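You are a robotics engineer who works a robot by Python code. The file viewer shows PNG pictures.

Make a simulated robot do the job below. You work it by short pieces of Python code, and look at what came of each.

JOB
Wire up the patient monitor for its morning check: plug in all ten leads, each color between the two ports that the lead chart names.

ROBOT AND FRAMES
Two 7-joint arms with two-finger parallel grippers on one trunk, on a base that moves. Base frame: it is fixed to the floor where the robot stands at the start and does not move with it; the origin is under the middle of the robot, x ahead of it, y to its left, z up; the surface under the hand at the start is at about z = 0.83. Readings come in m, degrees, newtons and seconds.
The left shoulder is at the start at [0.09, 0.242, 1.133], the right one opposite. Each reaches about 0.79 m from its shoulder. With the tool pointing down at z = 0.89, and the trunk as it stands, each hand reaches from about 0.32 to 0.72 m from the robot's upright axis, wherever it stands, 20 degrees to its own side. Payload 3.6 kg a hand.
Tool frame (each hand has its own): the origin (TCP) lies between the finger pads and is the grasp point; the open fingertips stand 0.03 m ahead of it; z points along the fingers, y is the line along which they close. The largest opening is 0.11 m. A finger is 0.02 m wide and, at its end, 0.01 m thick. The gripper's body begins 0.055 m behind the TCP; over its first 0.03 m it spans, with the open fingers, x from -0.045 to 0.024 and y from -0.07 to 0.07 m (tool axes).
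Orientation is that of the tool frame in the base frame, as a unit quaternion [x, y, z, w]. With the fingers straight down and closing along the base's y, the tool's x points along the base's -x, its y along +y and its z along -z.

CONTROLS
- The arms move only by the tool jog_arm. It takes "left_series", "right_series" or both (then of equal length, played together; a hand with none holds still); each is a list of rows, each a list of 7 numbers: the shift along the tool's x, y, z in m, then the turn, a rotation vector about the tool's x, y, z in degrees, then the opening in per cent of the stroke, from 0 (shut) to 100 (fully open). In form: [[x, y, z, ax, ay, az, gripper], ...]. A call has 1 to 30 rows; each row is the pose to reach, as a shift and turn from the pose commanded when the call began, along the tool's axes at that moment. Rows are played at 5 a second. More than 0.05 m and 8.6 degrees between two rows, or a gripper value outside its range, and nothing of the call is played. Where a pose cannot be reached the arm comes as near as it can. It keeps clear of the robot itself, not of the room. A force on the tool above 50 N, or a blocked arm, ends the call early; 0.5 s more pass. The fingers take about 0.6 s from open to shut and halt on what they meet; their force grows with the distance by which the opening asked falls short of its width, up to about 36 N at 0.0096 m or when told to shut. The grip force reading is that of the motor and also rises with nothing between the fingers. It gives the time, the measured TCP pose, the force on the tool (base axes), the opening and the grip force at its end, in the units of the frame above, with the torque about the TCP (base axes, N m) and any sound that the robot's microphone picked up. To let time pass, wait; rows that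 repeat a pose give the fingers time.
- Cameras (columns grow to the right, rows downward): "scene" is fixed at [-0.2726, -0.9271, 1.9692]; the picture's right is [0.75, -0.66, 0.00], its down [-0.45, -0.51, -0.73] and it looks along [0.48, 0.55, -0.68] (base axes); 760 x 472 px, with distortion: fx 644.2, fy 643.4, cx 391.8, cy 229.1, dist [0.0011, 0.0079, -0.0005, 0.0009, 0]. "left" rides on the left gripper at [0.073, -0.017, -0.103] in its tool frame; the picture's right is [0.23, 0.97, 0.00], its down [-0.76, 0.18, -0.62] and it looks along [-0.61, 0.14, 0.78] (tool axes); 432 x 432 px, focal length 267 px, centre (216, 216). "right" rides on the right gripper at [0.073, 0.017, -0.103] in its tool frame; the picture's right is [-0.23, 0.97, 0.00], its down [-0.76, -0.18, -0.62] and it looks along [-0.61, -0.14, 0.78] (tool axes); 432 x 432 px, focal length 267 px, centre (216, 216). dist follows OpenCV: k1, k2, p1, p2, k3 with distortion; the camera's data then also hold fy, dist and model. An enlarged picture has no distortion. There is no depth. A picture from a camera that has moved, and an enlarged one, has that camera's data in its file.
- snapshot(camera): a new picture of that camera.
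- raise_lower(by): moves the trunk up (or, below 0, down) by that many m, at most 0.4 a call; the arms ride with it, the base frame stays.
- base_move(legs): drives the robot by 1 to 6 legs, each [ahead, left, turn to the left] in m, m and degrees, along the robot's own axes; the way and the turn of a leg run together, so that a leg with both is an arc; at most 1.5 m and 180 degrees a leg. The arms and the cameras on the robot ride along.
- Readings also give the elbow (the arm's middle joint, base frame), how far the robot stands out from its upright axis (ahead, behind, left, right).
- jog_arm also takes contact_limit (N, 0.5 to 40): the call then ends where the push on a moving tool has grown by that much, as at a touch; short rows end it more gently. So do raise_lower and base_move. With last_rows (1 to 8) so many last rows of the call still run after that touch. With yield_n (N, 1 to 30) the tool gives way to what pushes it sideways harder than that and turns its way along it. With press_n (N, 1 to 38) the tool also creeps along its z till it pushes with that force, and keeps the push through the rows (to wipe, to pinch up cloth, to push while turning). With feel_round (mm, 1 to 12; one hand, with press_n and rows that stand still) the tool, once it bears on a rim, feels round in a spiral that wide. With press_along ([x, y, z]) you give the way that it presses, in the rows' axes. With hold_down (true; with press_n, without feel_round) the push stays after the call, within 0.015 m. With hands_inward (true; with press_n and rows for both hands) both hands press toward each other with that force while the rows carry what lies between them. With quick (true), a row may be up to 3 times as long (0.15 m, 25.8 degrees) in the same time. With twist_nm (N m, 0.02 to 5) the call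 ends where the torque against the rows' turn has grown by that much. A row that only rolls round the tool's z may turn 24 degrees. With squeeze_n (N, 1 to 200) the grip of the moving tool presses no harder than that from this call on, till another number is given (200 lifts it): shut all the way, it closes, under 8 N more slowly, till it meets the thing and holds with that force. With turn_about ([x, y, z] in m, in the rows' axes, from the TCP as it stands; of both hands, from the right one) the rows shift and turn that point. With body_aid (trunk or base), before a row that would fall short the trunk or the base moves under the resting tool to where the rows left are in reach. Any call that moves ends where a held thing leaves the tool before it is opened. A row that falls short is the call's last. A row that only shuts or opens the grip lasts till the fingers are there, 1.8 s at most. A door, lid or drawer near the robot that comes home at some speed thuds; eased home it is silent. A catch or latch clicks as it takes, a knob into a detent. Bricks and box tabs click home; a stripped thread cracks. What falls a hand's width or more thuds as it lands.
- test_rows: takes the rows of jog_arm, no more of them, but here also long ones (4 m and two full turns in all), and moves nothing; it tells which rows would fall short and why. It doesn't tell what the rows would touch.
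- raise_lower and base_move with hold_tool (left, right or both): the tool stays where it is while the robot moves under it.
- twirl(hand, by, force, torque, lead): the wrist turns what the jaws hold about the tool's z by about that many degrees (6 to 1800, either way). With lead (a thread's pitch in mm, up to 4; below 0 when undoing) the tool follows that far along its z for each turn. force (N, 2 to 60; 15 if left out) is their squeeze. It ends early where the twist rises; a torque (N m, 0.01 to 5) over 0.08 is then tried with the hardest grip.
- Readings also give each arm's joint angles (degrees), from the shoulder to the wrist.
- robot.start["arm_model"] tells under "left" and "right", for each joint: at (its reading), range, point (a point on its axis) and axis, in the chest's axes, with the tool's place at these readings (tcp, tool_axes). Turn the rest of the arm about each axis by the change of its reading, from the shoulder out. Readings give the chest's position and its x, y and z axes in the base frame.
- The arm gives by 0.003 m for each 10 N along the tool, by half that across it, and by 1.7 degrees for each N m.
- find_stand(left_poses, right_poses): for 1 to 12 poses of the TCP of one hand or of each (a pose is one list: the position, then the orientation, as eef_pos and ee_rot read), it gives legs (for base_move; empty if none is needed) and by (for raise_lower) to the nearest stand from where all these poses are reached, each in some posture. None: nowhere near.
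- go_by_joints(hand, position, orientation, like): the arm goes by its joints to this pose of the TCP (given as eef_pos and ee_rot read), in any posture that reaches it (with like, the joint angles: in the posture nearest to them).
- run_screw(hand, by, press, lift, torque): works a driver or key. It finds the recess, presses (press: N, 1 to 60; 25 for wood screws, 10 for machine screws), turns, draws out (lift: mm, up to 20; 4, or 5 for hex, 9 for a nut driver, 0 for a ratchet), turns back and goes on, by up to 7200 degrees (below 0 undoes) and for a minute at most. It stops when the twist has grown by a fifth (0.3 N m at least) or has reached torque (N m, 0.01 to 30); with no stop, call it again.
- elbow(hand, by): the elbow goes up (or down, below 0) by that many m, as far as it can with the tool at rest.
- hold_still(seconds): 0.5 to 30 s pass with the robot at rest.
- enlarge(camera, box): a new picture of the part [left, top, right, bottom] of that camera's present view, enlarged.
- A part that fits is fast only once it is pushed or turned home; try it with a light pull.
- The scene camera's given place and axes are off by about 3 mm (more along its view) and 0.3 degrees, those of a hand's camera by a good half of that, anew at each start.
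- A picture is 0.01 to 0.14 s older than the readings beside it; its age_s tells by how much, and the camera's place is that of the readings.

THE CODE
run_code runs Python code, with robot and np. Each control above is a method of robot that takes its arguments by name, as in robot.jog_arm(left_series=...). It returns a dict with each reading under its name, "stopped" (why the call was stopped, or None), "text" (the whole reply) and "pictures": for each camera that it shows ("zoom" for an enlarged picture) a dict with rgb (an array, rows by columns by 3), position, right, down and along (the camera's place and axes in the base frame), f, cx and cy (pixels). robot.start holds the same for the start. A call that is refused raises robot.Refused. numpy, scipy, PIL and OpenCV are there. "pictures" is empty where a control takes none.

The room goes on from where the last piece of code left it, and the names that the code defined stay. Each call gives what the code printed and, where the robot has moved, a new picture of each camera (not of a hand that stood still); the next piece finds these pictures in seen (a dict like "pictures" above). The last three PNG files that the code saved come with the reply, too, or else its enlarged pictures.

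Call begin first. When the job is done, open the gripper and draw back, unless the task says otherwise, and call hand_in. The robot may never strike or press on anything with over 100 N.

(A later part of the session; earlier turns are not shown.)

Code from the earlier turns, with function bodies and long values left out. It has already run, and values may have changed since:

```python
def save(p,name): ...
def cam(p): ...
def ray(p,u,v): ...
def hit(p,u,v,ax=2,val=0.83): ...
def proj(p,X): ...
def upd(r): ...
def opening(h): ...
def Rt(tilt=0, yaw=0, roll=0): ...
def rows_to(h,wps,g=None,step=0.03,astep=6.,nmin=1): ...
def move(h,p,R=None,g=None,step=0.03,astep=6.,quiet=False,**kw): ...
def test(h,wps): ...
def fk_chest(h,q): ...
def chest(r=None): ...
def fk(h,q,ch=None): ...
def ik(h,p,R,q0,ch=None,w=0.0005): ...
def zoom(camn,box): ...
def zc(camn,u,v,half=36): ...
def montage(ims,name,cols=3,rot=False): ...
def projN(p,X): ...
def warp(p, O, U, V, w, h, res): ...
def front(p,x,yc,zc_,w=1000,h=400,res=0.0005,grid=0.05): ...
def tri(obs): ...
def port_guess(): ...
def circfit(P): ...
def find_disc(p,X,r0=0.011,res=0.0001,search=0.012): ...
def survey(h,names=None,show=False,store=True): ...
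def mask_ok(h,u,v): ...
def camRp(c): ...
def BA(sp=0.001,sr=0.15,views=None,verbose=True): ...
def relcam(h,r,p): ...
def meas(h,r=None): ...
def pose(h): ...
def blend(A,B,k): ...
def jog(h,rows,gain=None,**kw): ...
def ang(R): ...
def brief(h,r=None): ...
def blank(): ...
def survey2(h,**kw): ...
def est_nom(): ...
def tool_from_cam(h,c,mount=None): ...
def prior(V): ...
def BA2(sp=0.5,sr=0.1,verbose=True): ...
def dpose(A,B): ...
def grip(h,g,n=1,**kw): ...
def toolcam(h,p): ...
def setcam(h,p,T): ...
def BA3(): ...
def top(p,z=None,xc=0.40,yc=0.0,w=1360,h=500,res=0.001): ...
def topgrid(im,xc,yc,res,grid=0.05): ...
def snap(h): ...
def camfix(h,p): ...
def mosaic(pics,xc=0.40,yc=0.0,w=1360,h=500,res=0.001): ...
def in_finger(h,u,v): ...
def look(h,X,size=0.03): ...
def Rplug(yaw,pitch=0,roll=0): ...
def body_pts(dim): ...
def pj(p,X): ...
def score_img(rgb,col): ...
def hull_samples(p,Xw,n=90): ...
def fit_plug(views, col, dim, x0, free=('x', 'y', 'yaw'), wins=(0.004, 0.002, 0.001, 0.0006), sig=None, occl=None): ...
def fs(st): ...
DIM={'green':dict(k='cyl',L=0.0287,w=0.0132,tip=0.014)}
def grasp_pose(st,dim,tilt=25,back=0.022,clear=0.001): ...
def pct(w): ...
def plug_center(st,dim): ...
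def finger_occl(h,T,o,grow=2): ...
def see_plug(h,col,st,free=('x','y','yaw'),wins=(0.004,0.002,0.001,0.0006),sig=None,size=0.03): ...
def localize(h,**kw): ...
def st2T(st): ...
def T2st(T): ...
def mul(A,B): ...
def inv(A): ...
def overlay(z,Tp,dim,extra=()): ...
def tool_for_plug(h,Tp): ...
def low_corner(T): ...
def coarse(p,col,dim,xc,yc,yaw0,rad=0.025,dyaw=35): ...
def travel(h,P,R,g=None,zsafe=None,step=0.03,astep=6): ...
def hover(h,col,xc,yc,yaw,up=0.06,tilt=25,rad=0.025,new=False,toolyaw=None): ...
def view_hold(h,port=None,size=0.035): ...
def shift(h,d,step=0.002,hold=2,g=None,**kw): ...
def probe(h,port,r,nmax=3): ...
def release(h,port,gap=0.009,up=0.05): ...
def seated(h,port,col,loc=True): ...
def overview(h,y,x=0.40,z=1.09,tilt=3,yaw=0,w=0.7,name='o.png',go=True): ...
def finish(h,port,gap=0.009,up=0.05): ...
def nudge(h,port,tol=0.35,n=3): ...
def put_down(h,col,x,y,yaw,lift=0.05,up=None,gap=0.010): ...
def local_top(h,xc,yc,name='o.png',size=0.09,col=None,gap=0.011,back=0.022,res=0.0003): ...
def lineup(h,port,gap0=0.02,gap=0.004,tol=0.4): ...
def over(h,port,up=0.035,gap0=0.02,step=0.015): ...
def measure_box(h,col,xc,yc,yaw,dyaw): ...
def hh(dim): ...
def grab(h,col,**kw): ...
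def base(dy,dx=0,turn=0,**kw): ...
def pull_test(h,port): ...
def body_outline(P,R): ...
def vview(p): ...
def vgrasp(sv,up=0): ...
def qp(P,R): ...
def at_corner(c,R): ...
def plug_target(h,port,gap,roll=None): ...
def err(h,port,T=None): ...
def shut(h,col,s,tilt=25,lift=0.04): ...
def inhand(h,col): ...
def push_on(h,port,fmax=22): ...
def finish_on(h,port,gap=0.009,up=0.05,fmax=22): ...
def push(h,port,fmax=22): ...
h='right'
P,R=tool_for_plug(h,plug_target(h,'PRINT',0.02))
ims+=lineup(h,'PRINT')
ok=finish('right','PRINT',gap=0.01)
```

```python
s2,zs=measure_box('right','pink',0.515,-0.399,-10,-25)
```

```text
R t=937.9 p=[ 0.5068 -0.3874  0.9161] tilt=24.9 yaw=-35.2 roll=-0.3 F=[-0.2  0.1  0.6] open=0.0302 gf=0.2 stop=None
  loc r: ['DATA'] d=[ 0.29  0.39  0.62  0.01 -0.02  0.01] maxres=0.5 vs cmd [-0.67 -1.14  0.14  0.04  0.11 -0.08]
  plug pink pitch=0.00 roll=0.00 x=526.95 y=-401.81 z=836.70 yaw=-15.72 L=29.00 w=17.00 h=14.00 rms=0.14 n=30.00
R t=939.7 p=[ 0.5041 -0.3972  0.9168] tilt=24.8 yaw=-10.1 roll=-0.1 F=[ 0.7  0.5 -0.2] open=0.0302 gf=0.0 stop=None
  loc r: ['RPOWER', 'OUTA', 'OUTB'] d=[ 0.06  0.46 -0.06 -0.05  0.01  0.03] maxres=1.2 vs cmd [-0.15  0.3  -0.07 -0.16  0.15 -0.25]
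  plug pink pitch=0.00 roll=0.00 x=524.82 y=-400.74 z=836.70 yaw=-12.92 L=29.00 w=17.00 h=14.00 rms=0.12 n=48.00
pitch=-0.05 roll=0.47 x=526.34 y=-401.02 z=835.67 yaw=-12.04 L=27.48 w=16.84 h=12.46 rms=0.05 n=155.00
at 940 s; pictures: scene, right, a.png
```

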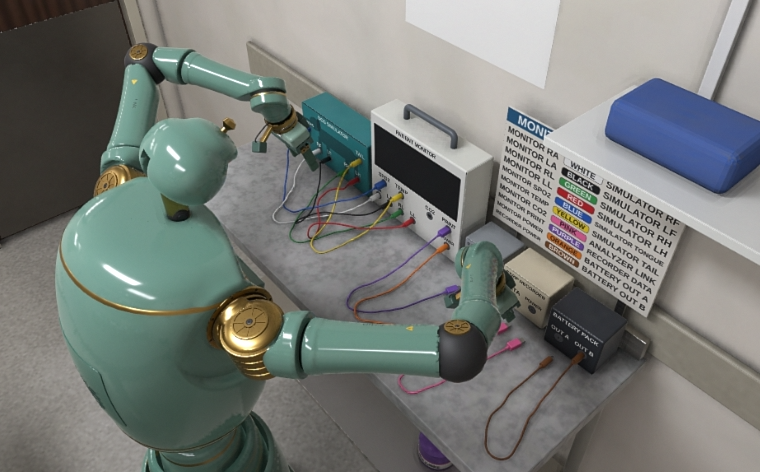

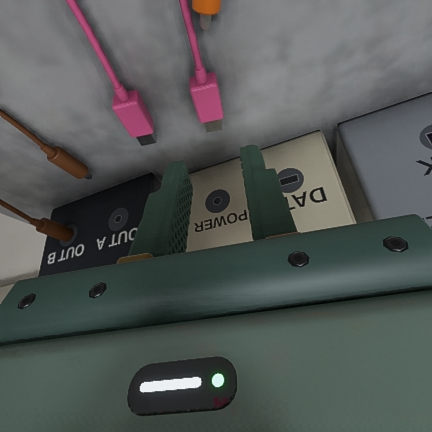

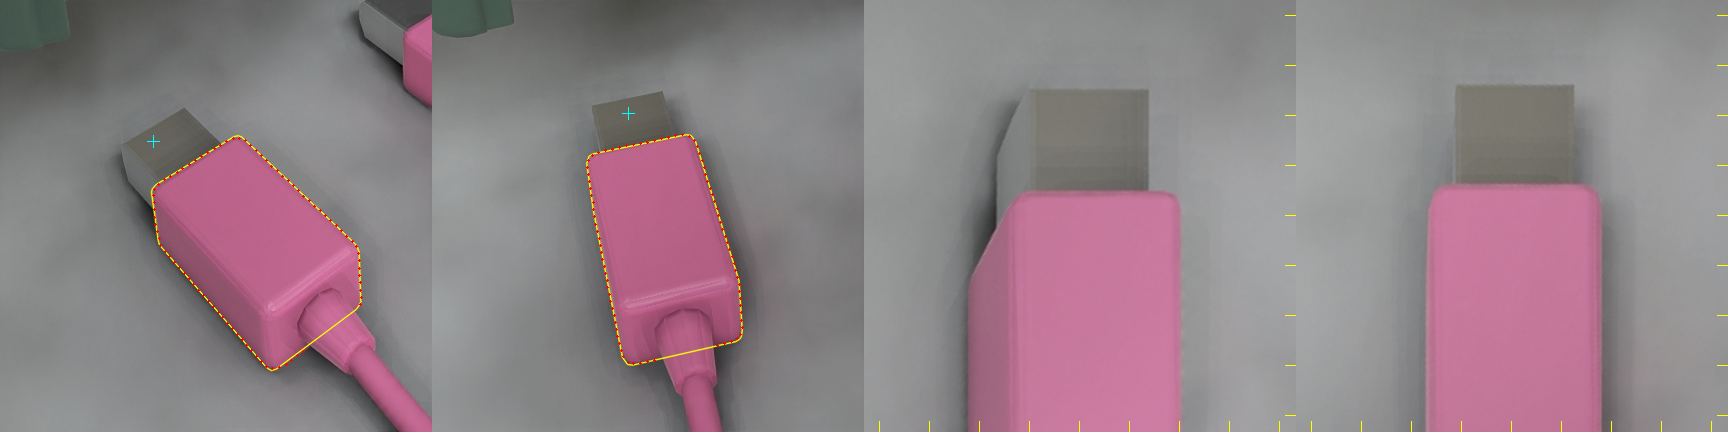

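```python
DIM['pink']=dict(k='box',L=0.0275,w=0.0167,h=0.0126,hz=0.0118,tip=0.0115,dz=-0.0005)
s,im=hover(h,'pink',0.5129,-0.398,-12,rad=0.008,up=0.055)
ims=grab(h,'pink',back=0.0215,lift=0.05)
travel(h,(0.49,-0.39,1.0),Rt(25,-12),step=0.015,astep=4)
montage(ims,'a.png',rot=True,cols=4)
```

```text
R t=940.8 p=[ 0.4997 -0.3948  0.917 ] tilt=25.2 yaw=-11.8 roll=0.2 F=[0.3 0.2 0. ] open=0.0302 gf=0.0 stop=None
  loc r: ['RPOWER', 'OUTA', 'OUTB'] d=[ 0.31 -0.5   0.85 -0.02 -0.03 -0.02] maxres=1.0 vs cmd [ 0.04  0.1   0.08  0.22 -0.16  0.28]
  plug pink pitch=0.00 roll=0.00 x=526.43 y=-401.01 z=835.60 yaw=-11.69 L=27.50 w=16.70 h=12.60 rms=0.10 n=77.00
R t=944.0 p=[ 0.5011 -0.3945  0.862 ] tilt=24.9 yaw=-11.6 roll=0.2 F=[ 0.8  0.2 -0.8] open=0.0276 gf=0.0 stop=None
  loc r: [] d=[0. 0. 0. 0. 0. 0.] maxres=0.0 vs cmd [-0.56  1.17 -0.45  0.22 -0.02  0.04]
  plug pink pitch=0.00 roll=0.00 x=526.46 y=-401.54 z=836.07 yaw=-11.20 L=27.50 w=16.70 h=12.60 rms=0.13 n=77.00
  before shut x=25.26 y=-0.51 z=-26.34 yaw=0.48 pitch=-0.00 roll=-0.00 | expected x,z 25.12 -26.82
R t=945.4 p=[ 0.5016 -0.3943  0.8625] tilt=24.7 yaw=-11.6 roll=-0.0 F=[ 0.  -0.2  1.1] open=0.0157 gf=36.1 stop=None
R t=946.8 p=[ 0.5018 -0.3948  0.9127] tilt=24.7 yaw=-11.6 roll=-0.0 F=[ 0.4 -0.1  0.4] open=0.0157 gf=35.9 stop=None
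  loc r: ['DATA', 'RPOWER', 'OUTA', 'OUTB'] d=[ 0.14 -0.46  0.08 -0.07 -0.    0.03] maxres=1.1 vs cmd [ 0.    0.57  0.13 -0.1   0.25  0.03]
  in hand pitch=0.91 roll=0.00 x=25.36 y=-0.26 z=-26.72 yaw=0.43 L=27.50 w=16.70 h=12.60 rms=0.05 n=35.00 | free x 24.35
R t=948.9 p=[ 0.4884 -0.39    0.9982] tilt=25.5 yaw=-12.0 roll=0.1 F=[ 0.3  1.3 -0.7] open=0.0157 gf=36.2 stop=None
at 949 s; pictures: scene, right, a.png
```

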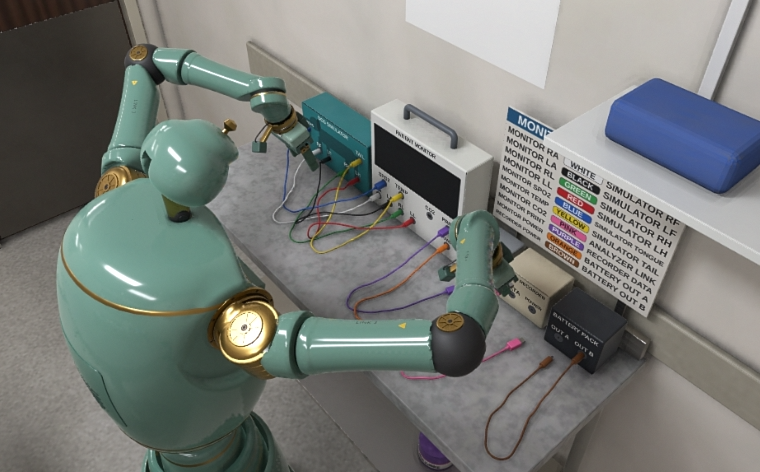

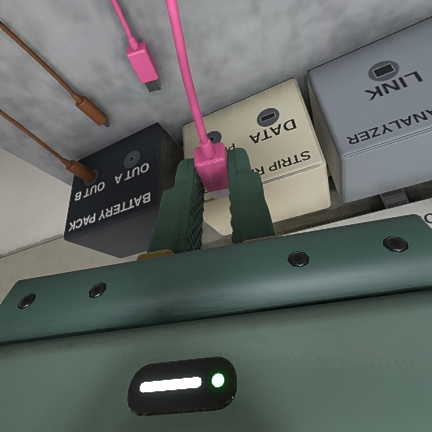

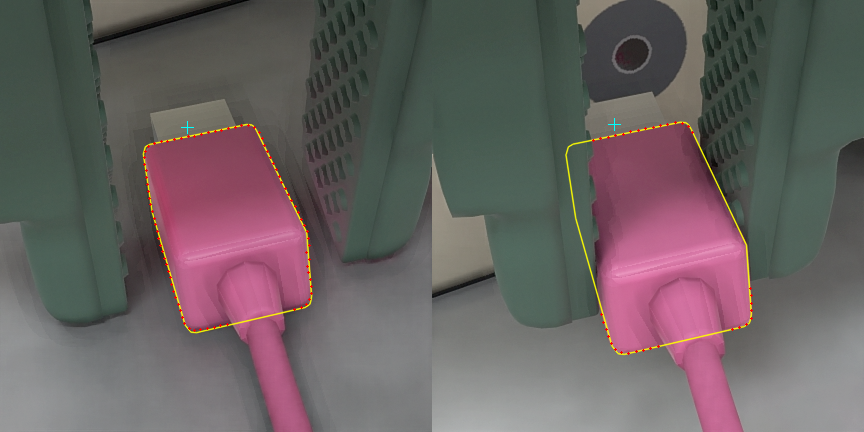

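```python
travel(h,(0.48,-0.24,1.02),Rt(25,0),step=0.015,astep=4)
travel(h,(0.50,-0.087,1.0),Rt(25,0),step=0.015,astep=4)
localize(h); im=inhand(h,'pink')
over(h,'CO2',up=0.02)
ims=[im]+lineup(h,'CO2'); montage(ims,'a.png',rot=True,cols=4)
```

```text
R t=951.5 p=[ 0.4794 -0.2395  1.0199] tilt=25.2 yaw=-0.2 roll=0.0 F=[-0.5 -0.6 -0.5] open=0.0157 gf=35.8 stop=None
R t=954.0 p=[ 0.5004 -0.0878  0.9997] tilt=25.2 yaw=-0.2 roll=-0.1 F=[-0.7  0.6 -0.3] open=0.0157 gf=35.5 stop=None
  loc r: ['TEMP', 'LINK', 'LL', 'POWER', 'RL'] d=[-0.26  0.79  0.49 -0.08 -0.02  0.06] maxres=0.5 vs cmd [ 0.07 -0.06  0.59  0.02 -0.12 -0.1 ]
  in hand pitch=0.64 roll=0.00 x=25.36 y=-0.17 z=-26.70 yaw=0.43 L=27.50 w=16.70 h=12.60 rms=0.05 n=35.00 | free x 25.27
R t=955.6 p=[ 0.5275 -0.0873  0.9696] tilt=24.1 yaw=-0.2 roll=-0.1 F=[ 0.4  0.1 -0.4] open=0.0157 gf=36.0 stop=None
R t=956.4 p=[ 0.5271 -0.0884  0.9512] tilt=24.4 yaw=-0.2 roll=-0.1 F=[-0.1  0.1 -0.6] open=0.0157 gf=35.7 stop=None
  loc r: ['TEMP', 'LINK', 'LL', 'POWER', 'RL'] d=[-0.37 -0.17  0.2  -0.02 -0.    0.03] maxres=0.7 vs cmd [ 0.24 -0.27 -0.16 -0.13  0.19  0.2 ]
  in hand pitch=0.68 roll=0.00 x=25.36 y=-0.19 z=-26.70 yaw=0.40 L=27.50 w=16.70 h=12.60 rms=0.06 n=35.00 | free x 25.17
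  err [-19.84  -0.22  -0.28   0.17  -0.15  -0.13]
  loc r: ['PRINT', 'TEMP', 'LINK', 'LL', 'POWER'] d=[ 0.48  0.49  0.01 -0.07 -0.05  0.1 ] maxres=0.7 vs cmd [ 0.23  0.08  0.03  0.26 -0.19 -0.31]
  err [-3.68  0.01  0.14 -0.31  0.19  0.26]
R t=958.5 p=[ 0.5417 -0.0879  0.9513] tilt=24.4 yaw=-0.9 roll=0.3 F=[ 0.4  0.7 -0.1] open=0.0157 gf=36.5 stop=None
at 959 s; pictures: scene, right, a.png
```

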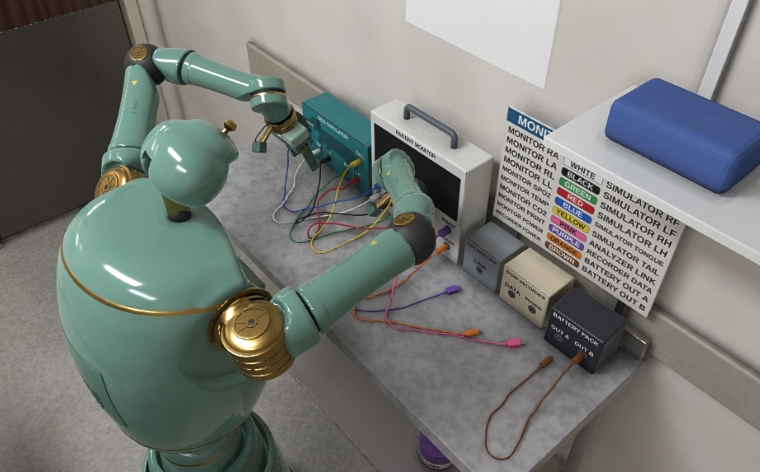

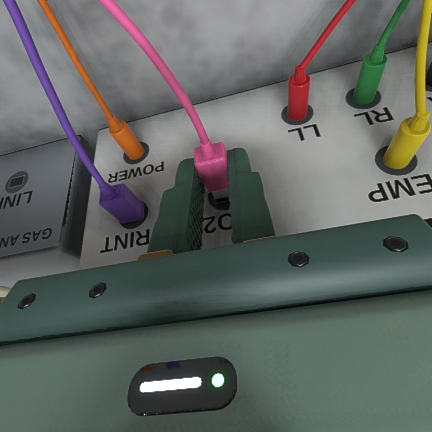

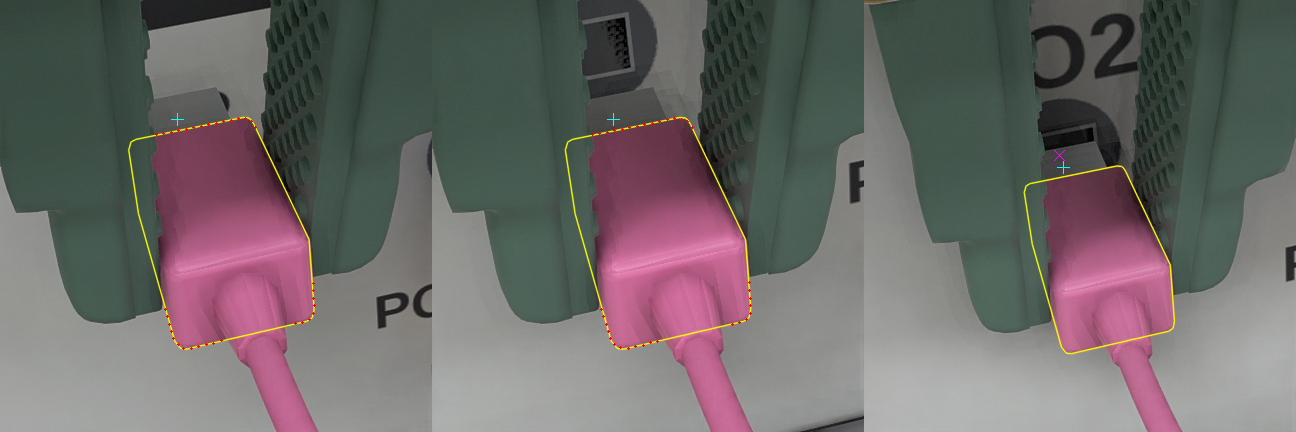

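```python
ok=finish('right','CO2',gap=0.01); print(ok)
```

```text
F [-3.0, -0.8, -0.5] cmd 4.0 true [ 2.46  0.28 -0.09 -0.44 -0.1   0.29] 3 None
  F [-2.5, -0.1, -0.9] cmd 6.0 true [ 4.52  0.22 -0.07 -0.34 -0.07  0.3 ] 3 None
  F [-5.5, -0.9, -1.7] cmd 8.0 true [ 5.46  0.32 -0.08 -0.32 -0.19  0.29] 3 None
  F [-7.2, -1.2, -0.4] cmd 10.0 true [ 6.46  0.34 -0.08 -0.41 -0.31  0.29] 3 None
  F [-10.1, -1.7, 0.0] cmd 12.0 true [ 7.35  0.32 -0.09 -0.39 -0.48  0.27] 3 None
  > heard: snap
  F [-7.7, -0.9, -0.8] cmd 14.0 true [10.09  0.3  -0.09 -0.37 -0.48  0.29] 3 None
  F [-8.9, -2.2, -0.7] cmd 16.0 true [11.68  0.29 -0.09 -0.4  -0.47  0.28] 3 None
  F [-12.5, -2.2, -1.3] cmd 18.0 true [11.72  0.32 -0.11 -0.42 -0.7   0.22] 3 None
depth 11.72 F 12.5 snap True
  F [-1.4, -0.5, -1.1] cmd 12.02 true [11.7   0.3  -0.05 -0.28 -0.1   0.28] 3 None
  F [5.3, 0.3, -0.8] cmd 10.02 true [11.63  0.33 -0.01 -0.27  0.36  0.29] 3 None
  F [-8.5, -1.0, -0.2] cmd 16.52 true [11.67  0.34 -0.07 -0.4  -0.47  0.24] 3 None
  F [-2.5, -0.8, -1.3] cmd 12.52 true [11.72  0.3  -0.06 -0.28 -0.09  0.29] 3 None
pull ok True
R t=972.3 p=[ 0.5589 -0.0867  0.9514] tilt=24.6 yaw=-0.8 roll=-0.1 F=[0.1 0.  0.5] open=0.0266 gf=0.1 stop=None
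R t=974.4 p=[ 0.5387 -0.0877  1.0017] tilt=24.6 yaw=-0.8 roll=-0.1 F=[-0.7 -0.8  0.5] open=0.0266 gf=0.0 stop=None
  loc r: ['CO2', 'PRINT', 'TEMP', 'LINK', 'LL'] d=[-0.58  0.7   0.02 -0.05 -0.04  0.09] maxres=0.8 vs cmd [ 0.2   0.3   1.1  -0.35 -0.11  0.02]
  seated CO2 pink front-port mm [-0.18  0.48  0.  ] pitch=0.49 roll=0.00 x=583.25 y=-86.94 z=924.63 yaw=0.00 L=27.50 w=16.70 h=12.60 rms=0.05 n=75.00
True
at 975 s; pictures: scene, right, a.png
```

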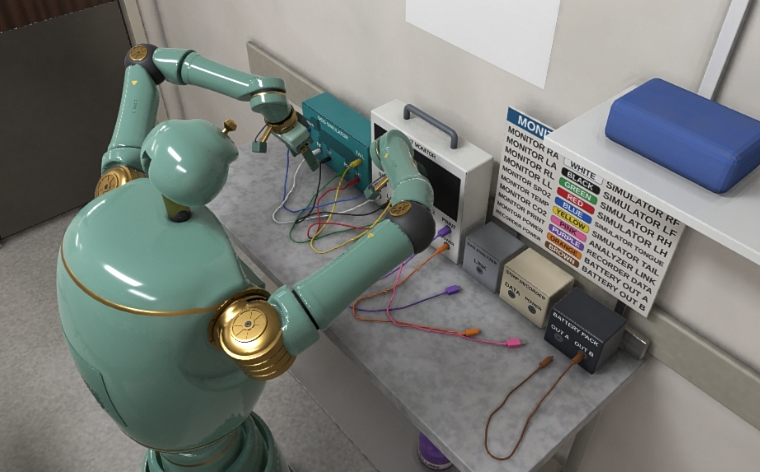

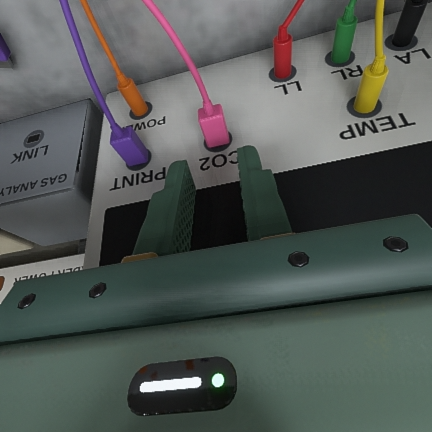

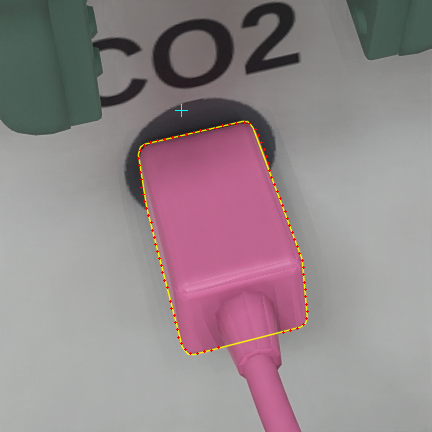

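```python
travel(h,(0.46,-0.14,1.05),Rt(20,0))
p=overview('right',-0.33,x=0.35,z=1.1,tilt=0,w=0.72)
```

```text
R t=976.1 p=[ 0.4587 -0.1403  1.0494] tilt=20.3 yaw=0.4 roll=0.3 F=[-0.3  0.2  0. ] open=0.0266 gf=0.1 stop=None
R t=978.1 p=[ 0.3487 -0.3303  1.0982] tilt=-0.1 yaw=0.3 roll=0.3 F=[0.7 0.  0.3] open=0.1099 gf=0.0 stop=None
at 979 s; pictures: scene, right, o.png
```

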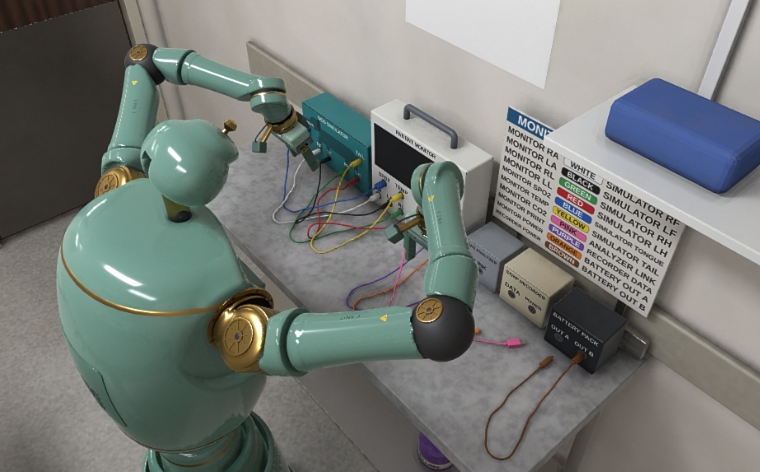

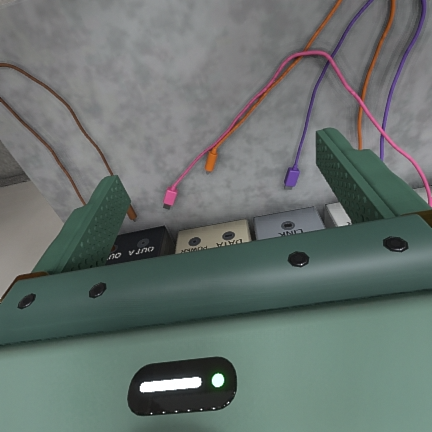

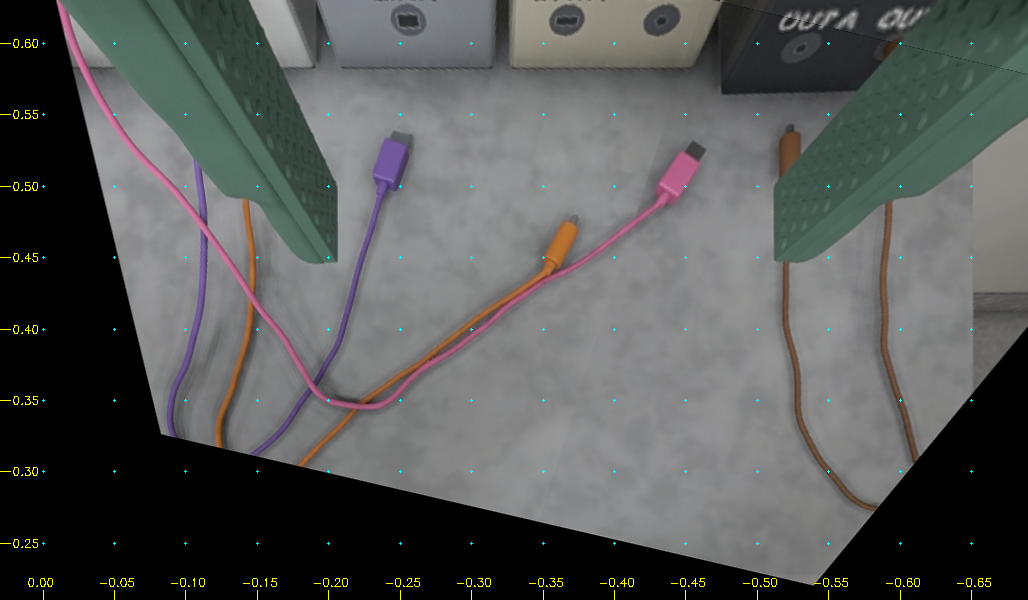

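```python
s,im=hover(h,'purple',0.516,-0.244,-17,rad=0.012,up=0.06)
ims=[im]+grab(h,'purple',back=0.0215,lift=0.025)
s,im=put_down(h,'purple',0.545,-0.320,-18,lift=0.06); PU=s
montage(ims+[im],'a.png',rot=True,cols=4)
```

```text
R t=980.8 p=[ 0.5046 -0.2408  0.9223] tilt=24.7 yaw=-17.0 roll=-0.2 F=[ 0.1 -0.5 -0.4] open=0.0297 gf=0.0 stop=None
  loc r: ['LINK', 'POWER', 'RPOWER'] d=[ 0.74 -0.53 -0.44 -0.04 -0.    0.02] maxres=0.9 vs cmd [ 1.28 -0.46  0.21 -0.01  0.19  0.17]
  plug purple pitch=0.00 roll=0.00 x=526.21 y=-250.29 z=835.60 yaw=-19.64 L=27.50 w=16.50 h=12.70 rms=0.04 n=77.00
R t=984.0 p=[ 0.5025 -0.2424  0.8606] tilt=25.2 yaw=-19.8 roll=-0.0 F=[-0.5 -0.8 -0.1] open=0.0276 gf=0.2 stop=None
  loc r: [] d=[0. 0. 0. 0. 0. 0.] maxres=0.0 vs cmd [ 0.29  0.21 -1.73  0.02 -0.16 -0.1 ]
  plug purple pitch=0.00 roll=0.00 x=528.08 y=-251.46 z=835.34 yaw=-19.00 L=27.50 w=16.50 h=12.70 rms=0.05 n=61.00
  before shut x=27.28 y=-0.48 z=-27.07 yaw=0.64 pitch=-0.00 roll=-0.00 | expected x,z 25.12 -26.82
R t=985.4 p=[ 0.5022 -0.2426  0.8606] tilt=25.2 yaw=-19.7 roll=0.0 F=[0.1 0.7 1.2] open=0.0157 gf=36.0 stop=None
R t=986.4 p=[ 0.5008 -0.241   0.8866] tilt=25.2 yaw=-19.7 roll=0.0 F=[-0.1 -1.2 -0.2] open=0.0157 gf=36.0 stop=None
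  loc r: ['POWER'] d=[ 0.11  0.    0.28  0.01 -0.01 -0.  ] maxres=0.1 vs cmd [-1.26  0.41 -1.18 -0.03 -0.15 -0.03]
  in hand pitch=-0.83 roll=0.00 x=25.93 y=-0.26 z=-26.30 yaw=0.01 L=27.50 w=16.50 h=12.70 rms=0.03 n=33.00 | free x 25.73
R t=988.5 p=[ 0.5207 -0.3113  0.887 ] tilt=25.0 yaw=-18.4 roll=-0.3 F=[ 0.9 -0.2 -0.3] open=0.0157 gf=35.9 stop=None
  loc r: ['LINK'] d=[-0.39 -0.21 -0.48 -0.01  0.01  0.  ] maxres=0.3 vs cmd [ 0.14 -0.25  0.13  0.03 -0.03 -0.35]
R t=990.9 p=[ 0.5203 -0.3121  0.8623] tilt=25.1 yaw=-18.0 roll=-0.1 F=[0.3 0.3 0.6] open=0.0157 gf=36.1 stop=None
R t=993.5 p=[ 0.5205 -0.3116  0.9218] tilt=25.0 yaw=-17.9 roll=-0.0 F=[-0.1  0.2 -0.4] open=0.0268 gf=0.2 stop=None
  loc r: ['LINK', 'OUTB'] d=[ 0.09 -0.42  0.39 -0.07 -0.01  0.04] maxres=0.4 vs cmd [ 0.47 -0.37  0.02 -0.1   0.03  0.02]
  plug purple pitch=0.00 roll=0.00 x=543.47 y=-322.06 z=835.60 yaw=-27.54 L=27.50 w=16.50 h=12.70 rms=0.18 n=77.00
at 994 s; pictures: scene, right, a.png
```

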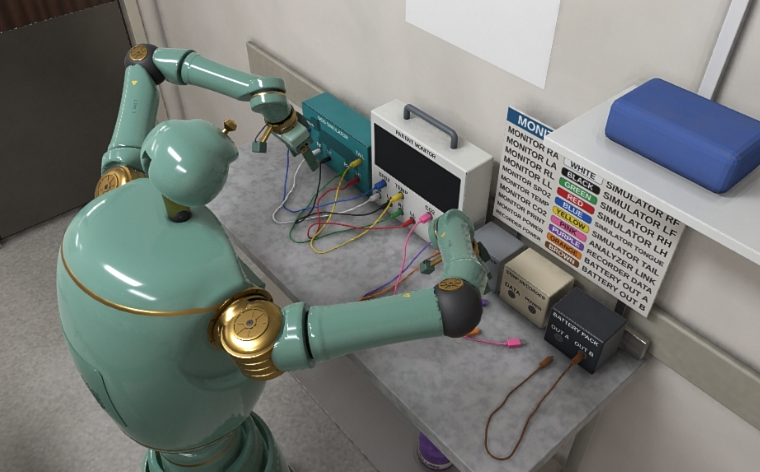

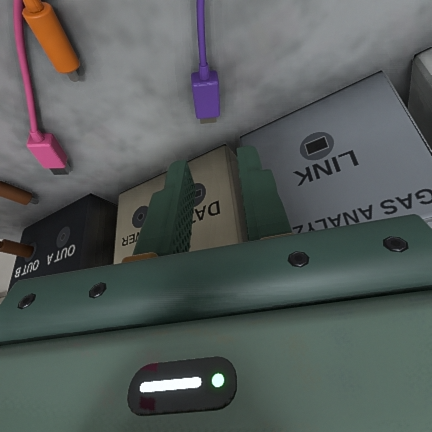

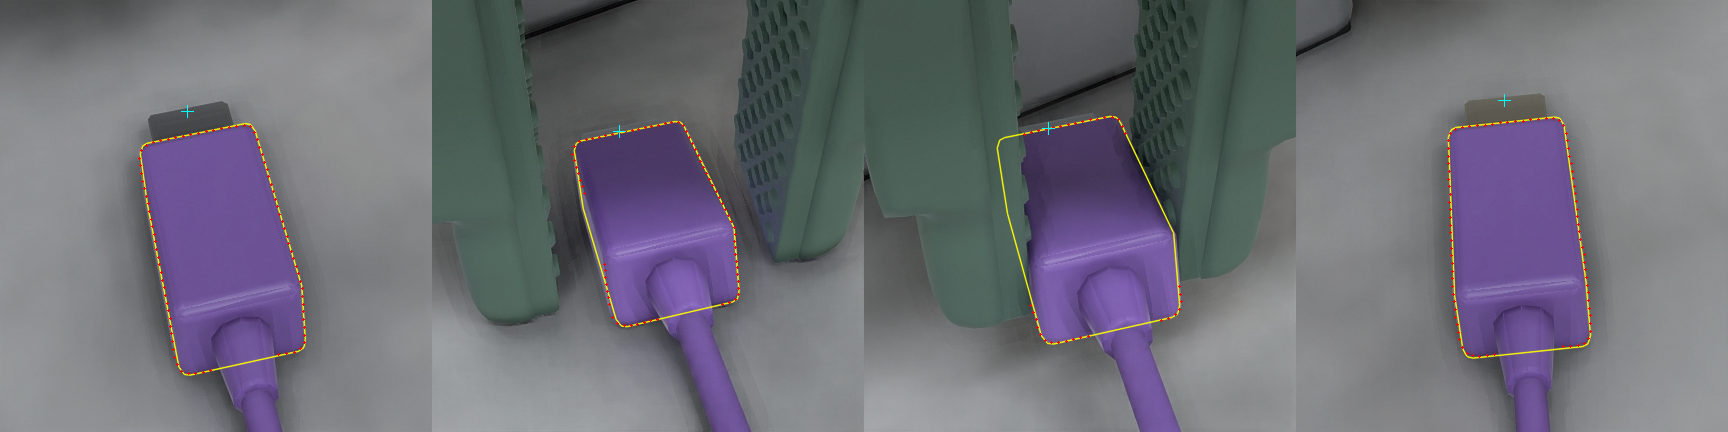

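```python
s,im=hover(h,'pink',0.508,-0.446,-38,rad=0.012,up=0.06)
ims=grab(h,'pink',back=0.0215,lift=0.05)
travel(h,(0.49,-0.41,0.97),Rt(25,-30),step=0.015,astep=4)
over(h,'LINK',up=0.06)
ims+=lineup(h,'LINK'); montage(ims,'a.png',rot=True,cols=4)
```

```text
R t=995.6 p=[ 0.4987 -0.4398  0.9204] tilt=24.9 yaw=-37.8 roll=0.4 F=[ 0.2  0.4 -0.9] open=0.0297 gf=0.1 stop=None
  loc r: ['DATA', 'RPOWER', 'OUTA'] d=[-0.37 -0.18  0.32 -0.04  0.    0.02] maxres=1.6 vs cmd [-0.44 -0.97 -0.16  0.23 -0.15  0.19]
  plug pink pitch=0.00 roll=0.00 x=515.48 y=-452.02 z=835.60 yaw=-33.80 L=27.50 w=16.70 h=12.60 rms=0.10 n=76.00
R t=998.7 p=[ 0.4957 -0.4379  0.8628] tilt=24.8 yaw=-34.1 roll=-0.1 F=[-0.1  0.3 -0.8] open=0.0272 gf=0.0 stop=None
  loc r: [] d=[0. 0. 0. 0. 0. 0.] maxres=0.0 vs cmd [ 0.98  0.87  0.82  0.01  0.22 -0.25]
  plug pink pitch=0.00 roll=0.00 x=514.18 y=-452.15 z=836.23 yaw=-33.46 L=27.50 w=16.70 h=12.60 rms=0.06 n=75.00
  before shut x=24.10 y=-0.83 z=-26.18 yaw=0.35 pitch=-0.00 roll=0.00 | expected x,z 25.12 -26.82
R t=1000.2 p=[ 0.4952 -0.438   0.8629] tilt=24.8 yaw=-34.1 roll=-0.1 F=[ 0.2 -0.5  0.5] open=0.0157 gf=36.5 stop=None
R t=1001.7 p=[ 0.4941 -0.4372  0.9121] tilt=24.8 yaw=-34.1 roll=-0.2 F=[-0.2  0.3 -0.1] open=0.0157 gf=36.1 stop=None
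  loc r: ['DATA', 'RPOWER', 'OUTA'] d=[ 0.01 -0.16 -0.   -0.02  0.    0.04] maxres=1.2 vs cmd [ 0.71  0.89 -0.21 -0.05  0.19 -0.13]
  in hand pitch=-0.11 roll=0.00 x=24.93 y=-0.23 z=-26.26 yaw=-0.01 L=27.50 w=16.70 h=12.60 rms=0.01 n=33.00 | free x 24.89
R t=1003.7 p=[ 0.4909 -0.412   0.9688] tilt=24.9 yaw=-29.7 roll=-0.1 F=[-0.3 -0.3  0.7] open=0.0157 gf=35.9 stop=None
R t=1006.2 p=[ 0.5258 -0.2623  0.9552] tilt=25.0 yaw=-0.0 roll=0.0 F=[-1.   0.6 -0.3] open=0.0157 gf=35.7 stop=None
R t=1007.6 p=[ 0.5254 -0.2623  0.8945] tilt=25.0 yaw=-0.1 roll=0.0 F=[ 0.1 -0.8 -0.7] open=0.0157 gf=36.3 stop=None
  loc r: ['DATA', 'RPOWER', 'POWER'] d=[-0.35 -0.14 -0.06 -0.02  0.    0.07] maxres=1.2 vs cmd [-0.6  -0.53  0.43  0.03 -0.02 -0.08]
  in hand pitch=0.03 roll=0.00 x=24.93 y=-0.21 z=-26.26 yaw=-0.00 L=27.50 w=16.70 h=12.60 rms=0.04 n=30.00 | free x 24.73
  err [-20.98  -0.49   0.33  -0.11   0.12   0.03]
  loc r: ['DATA', 'POWER'] d=[-0.91 -1.02  0.85 -0.02 -0.   -0.04] maxres=0.2 vs cmd [ 0.07  0.85  0.51 -0.05 -0.02  0.32]
  err [-3.92  1.04  0.53  0.32  0.02 -0.05]
  loc r: ['DATA', 'POWER'] d=[ 0.28 -0.37  0.7  -0.04 -0.01  0.  ] maxres=0.1 vs cmd [ 0.55 -0.52 -0.28  0.02  0.02  0.04]
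  err [-3.37 -0.18 -0.13  0.36  0.   -0.03]
R t=1010.8 p=[ 0.5433 -0.2626  0.8944] tilt=25.0 yaw=0.4 roll=0.0 F=[ 0.1 -0.8 -0.8] open=0.0157 gf=36.2 stop=None
at 1011 s; pictures: scene, right, a.png
```

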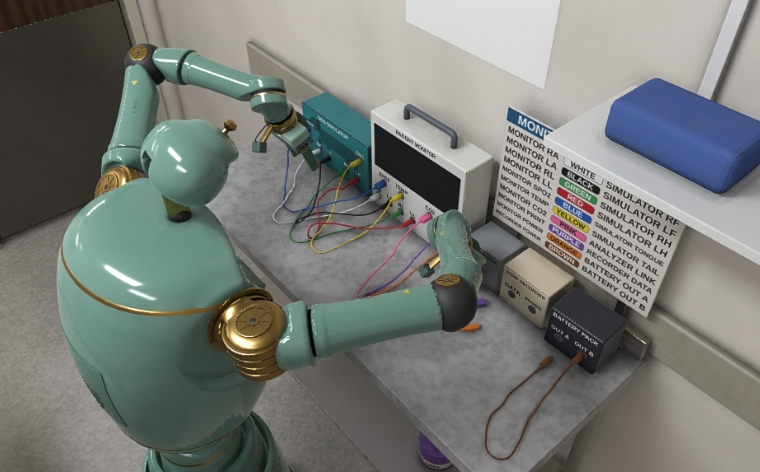

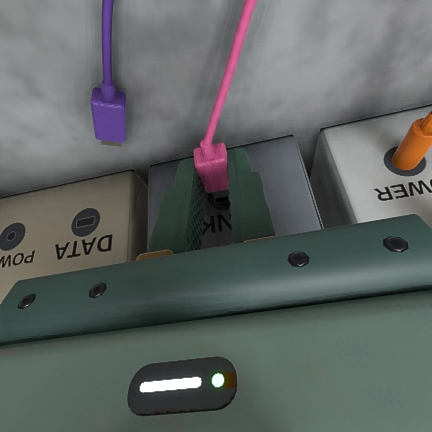

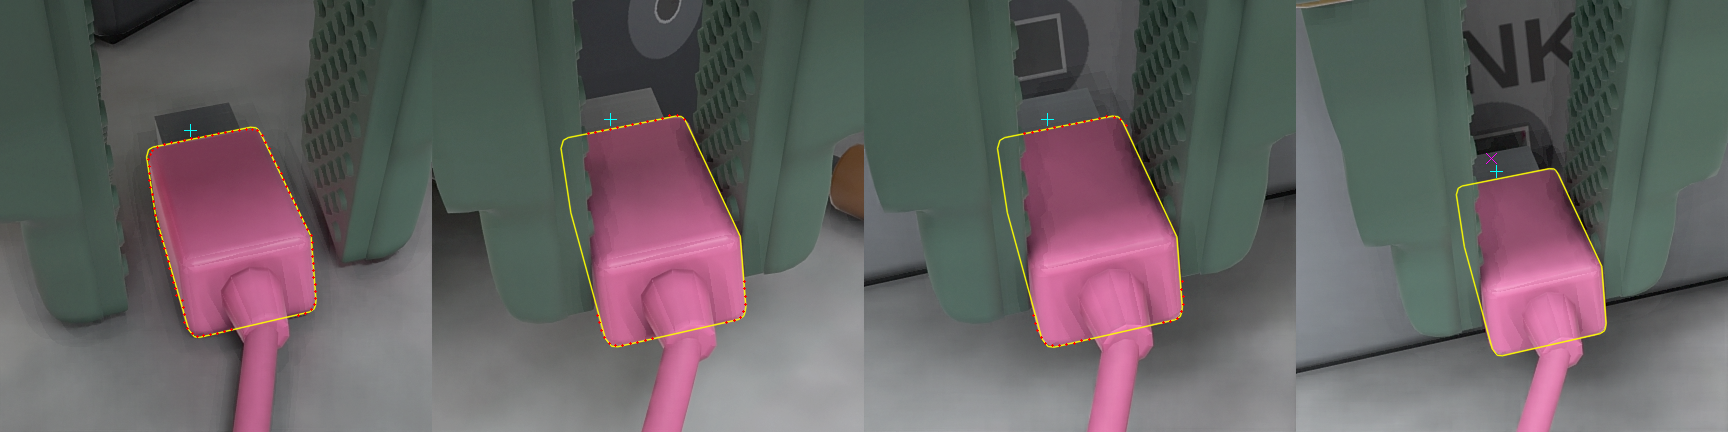

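```python
ok=finish('right','LINK',gap=0.01); print(ok)
```

```text
F [-3.7, -0.8, 1.4] cmd 4.0 true [ 2.39  0.49  0.45  0.37 -0.07 -0.02] 2 None
  F [-2.8, -0.9, 2.4] cmd 6.0 true [ 4.56  0.31  0.5   0.32 -0.03  0.01] 2 None
  F [-5.8, -1.3, 1.7] cmd 8.0 true [ 5.55  0.37  0.49  0.23 -0.12 -0.01] 2 None
  F [-8.0, -0.5, 2.6] cmd 10.0 true [ 6.21  0.44  0.47  0.3  -0.36 -0.03] 2 None
  F [-11.2, -1.7, 1.7] cmd 12.0 true [ 7.09  0.48  0.48  0.12 -0.35 -0.04] 2 None
  > heard: snap
  F [-8.1, -0.3, 2.2] cmd 14.0 true [10.13  0.51  0.56  0.26 -0.2   0.02] 1 None
  F [-11.6, 0.2, 2.5] cmd 16.0 true [11.53  0.44  0.46  0.23 -0.31  0.01] 1 None
  F [-12.7, -0.9, 1.4] cmd 18.0 true [11.45  0.55  0.46  0.2  -0.39 -0.05] 1 None
depth 11.45 F 12.7 snap True
  F [-0.9, 0.2, 0.7] cmd 11.75 true [11.63  0.32  0.4   0.3   0.12  0.01] 1 None
  F [5.8, 0.6, 0.1] cmd 9.75 true [11.46  0.45  0.58  0.33  0.63  0.03] 1 None
  F [-9.2, -0.4, 3.0] cmd 16.25 true [11.58  0.47  0.6   0.2  -0.17  0.01] 1 None
  F [-1.2, 0.4, 1.6] cmd 12.25 true [11.45  0.52  0.58  0.26  0.15 -0.01] 1 None
pull ok True
R t=1024.7 p=[ 0.5602 -0.2615  0.896 ] tilt=25.1 yaw=0.3 roll=-0.1 F=[-0.5 -1.2  0.9] open=0.0267 gf=0.1 stop=None
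R t=1026.9 p=[ 0.538  -0.2628  0.9456] tilt=25.1 yaw=0.3 roll=-0.1 F=[ 0.2 -1.1  0.7] open=0.0267 gf=0.0 stop=None
  loc r: ['DATA', 'RPOWER', 'PRINT', 'LINK', 'POWER'] d=[-0.47 -0.48 -0.44  0.06 -0.04 -0.  ] maxres=2.1 vs cmd [-0.8   0.34  0.18  0.02 -0.16 -0.05]
  seated LINK pink front-port mm [0.22 0.57 0.  ] pitch=1.45 roll=0.00 x=583.58 y=-262.27 z=869.28 yaw=1.08 L=27.50 w=16.70 h=12.60 rms=0.10 n=68.00
True
at 1027 s; pictures: scene, right, a.png
```

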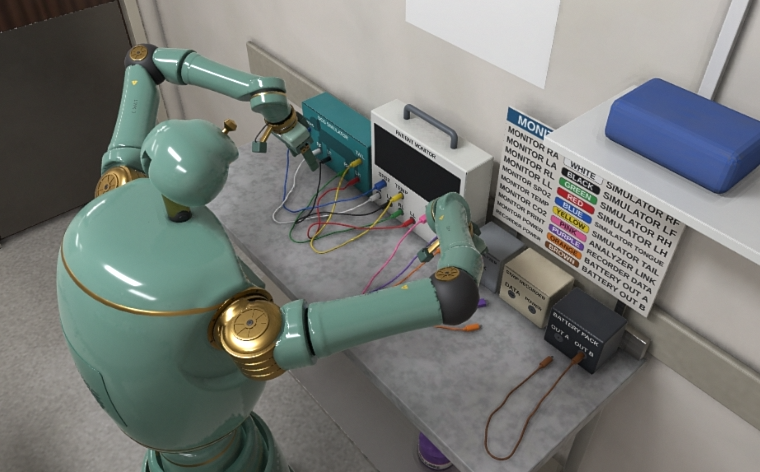

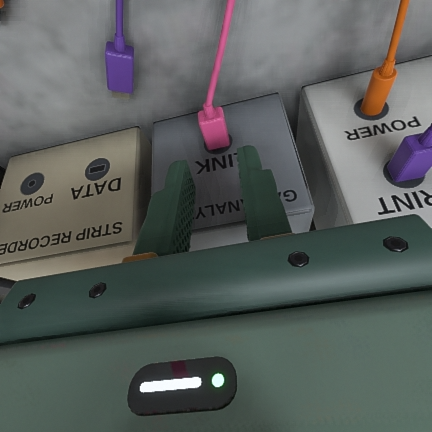

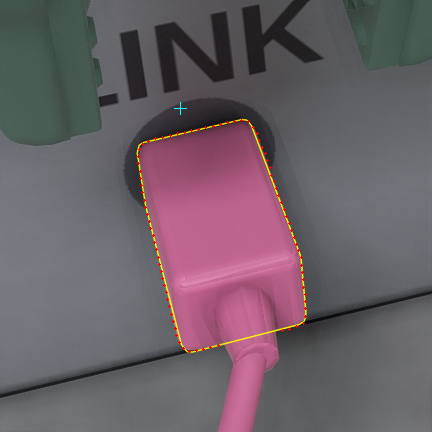

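```python
travel(h,(0.49,-0.35,0.97),Rt(25,0),g=25)
base(-0.13)
s,im=hover(h,'brown',0.519,-0.523,0,rad=0.015,up=0.065)
montage([im],'a.png',rot=True)
local_top(h,0.52,-0.523,size=0.08,col='brown')
```

```text
R t=1028.9 p=[ 0.4885 -0.3488  0.9691] tilt=25.3 yaw=-0.1 roll=0.1 F=[-0.2  0.6 -0.4] open=0.0267 gf=0.0 stop=None
base [-0.0945, -0.1925, 0.3] None
R t=1031.0 p=[ 0.4903 -0.4785  0.9699] tilt=25.2 yaw=-0.1 roll=0.0 F=[-0.2  0.6  1.1] open=0.0267 gf=0.1 stop=None
L t=1031.0 p=[0.3814 0.0179 1.08  ] tilt=19.9 yaw=-0.2 roll=0.0 F=[-0.5 -0.4  0.4] open=0.0661 gf=0.0 stop=None
R t=1032.1 p=[ 0.508  -0.5236  0.9271] tilt=25.2 yaw=-0.1 roll=0.0 F=[ 0.3  0.4 -0.1] open=0.0267 gf=0.1 stop=None
  loc r: ['RPOWER'] d=[-0.13 -0.11 -0.5  -0.02  0.02  0.  ] maxres=0.3 vs cmd [ 0.05 -0.55 -0.35  0.04 -0.12 -0.1 ]
  plug brown pitch=0.00 roll=0.00 x=532.25 y=-522.27 z=836.31 yaw=0.02 L=28.56 w=13.21 rms=0.04 n=80.00
at 1033 s; pictures: scene, right, left, a.png, o.png
```

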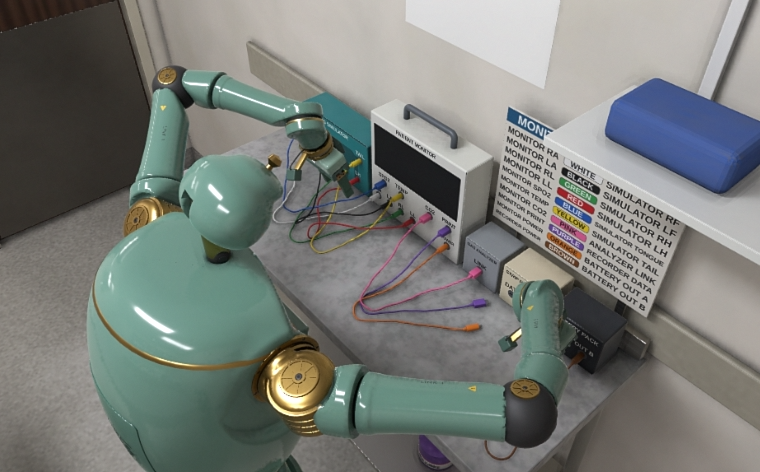

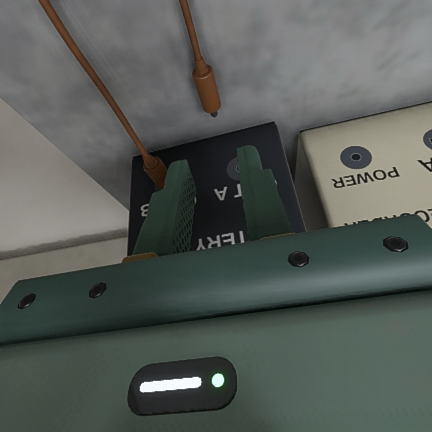

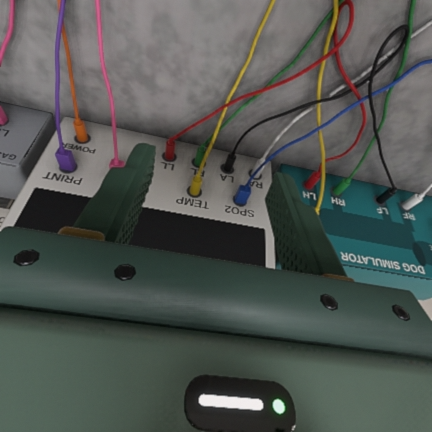

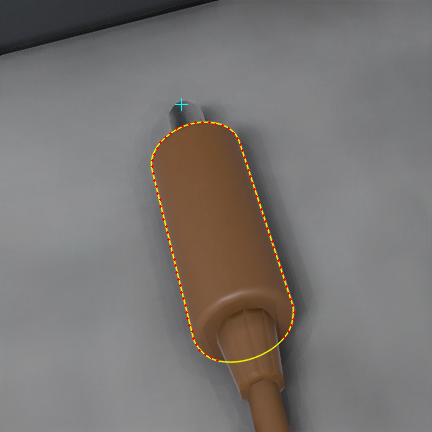

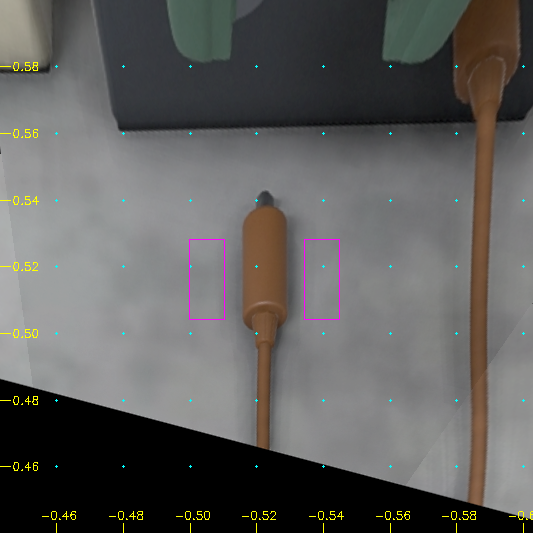

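```python
ims=grab(h,'brown',lift=0.04)
travel(h,(0.512,-0.45,0.905),Rt(25,0),step=0.015,astep=4)
ims+=lineup(h,'RPOWER'); montage(ims,'a.png',rot=True,cols=4)
```

```text
R t=1035.4 p=[ 0.5064 -0.5232  0.8628] tilt=25.2 yaw=-0.1 roll=0.0 F=[0.  0.  0.6] open=0.0242 gf=0.1 stop=None
  loc r: [] d=[0. 0. 0. 0. 0. 0.] maxres=0.0 vs cmd [-0.05  0.55  0.21  0.1  -0.17 -0.12]
  plug brown pitch=0.00 roll=0.00 x=532.52 y=-522.52 z=836.70 yaw=0.23 L=28.56 w=13.21 rms=0.08 n=66.00
  before shut x=25.88 y=-0.25 z=-25.72 yaw=0.22 pitch=-0.00 roll=0.00 | expected x,z 25.62 -26.11
R t=1036.9 p=[ 0.5058 -0.5214  0.863 ] tilt=25.2 yaw=-0.1 roll=0.0 F=[0.7 0.  1.2] open=0.0117 gf=36.4 stop=None
R t=1038.1 p=[ 0.5059 -0.5235  0.9025] tilt=25.1 yaw=-0.1 roll=0.0 F=[-0.3 -0.4  1.2] open=0.0117 gf=36.1 stop=None
  loc r: ['RPOWER'] d=[ 0.01  0.17 -0.61 -0.02  0.02  0.  ] maxres=0.8 vs cmd [ 0.08 -0.3   0.12  0.05 -0.07 -0.08]
  in hand pitch=0.03 roll=0.00 x=25.88 y=-0.30 z=-26.42 yaw=-0.10 L=28.56 w=13.21 rms=0.05 n=28.00 | free x 25.77
R t=1040.2 p=[ 0.512  -0.4494  0.904 ] tilt=25.2 yaw=0.2 roll=0.1 F=[-0.2 -0.5  0. ] open=0.0117 gf=35.6 stop=None
R t=1041.3 p=[ 0.527  -0.4211  0.8949] tilt=25.1 yaw=0.4 roll=0.1 F=[ 0.4 -0.2  0. ] open=0.0117 gf=36.0 stop=None
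  loc r: ['DATA', 'OUTA', 'OUTB'] d=[-0.76 -0.58  0.63  0.   -0.01  0.02] maxres=1.1 vs cmd [-0.68  0.7   0.13 -0.01  0.08  0.07]
  in hand pitch=-0.04 roll=0.00 x=25.88 y=-0.18 z=-26.48 yaw=0.18 L=28.56 w=13.21 rms=0.04 n=26.00 | free x 25.9
  err [-20.93   1.36  -0.17   0.42  -0.13   0.03]
  loc r: ['DATA', 'OUTA'] d=[-0.35 -0.79  0.31 -0.01  0.   -0.03] maxres=0.9 vs cmd [ 0.31 -0.29  0.09  0.03  0.19 -0.02]
  err [-3.77 -0.29 -0.03 -0.02 -0.19  0.03]
R t=1043.3 p=[ 0.5449 -0.4228  0.8956] tilt=24.8 yaw=-0.2 roll=0.0 F=[ 0.1  0.9 -0.6] open=0.0117 gf=36.1 stop=None
at 1043 s; pictures: scene, right, a.png
```

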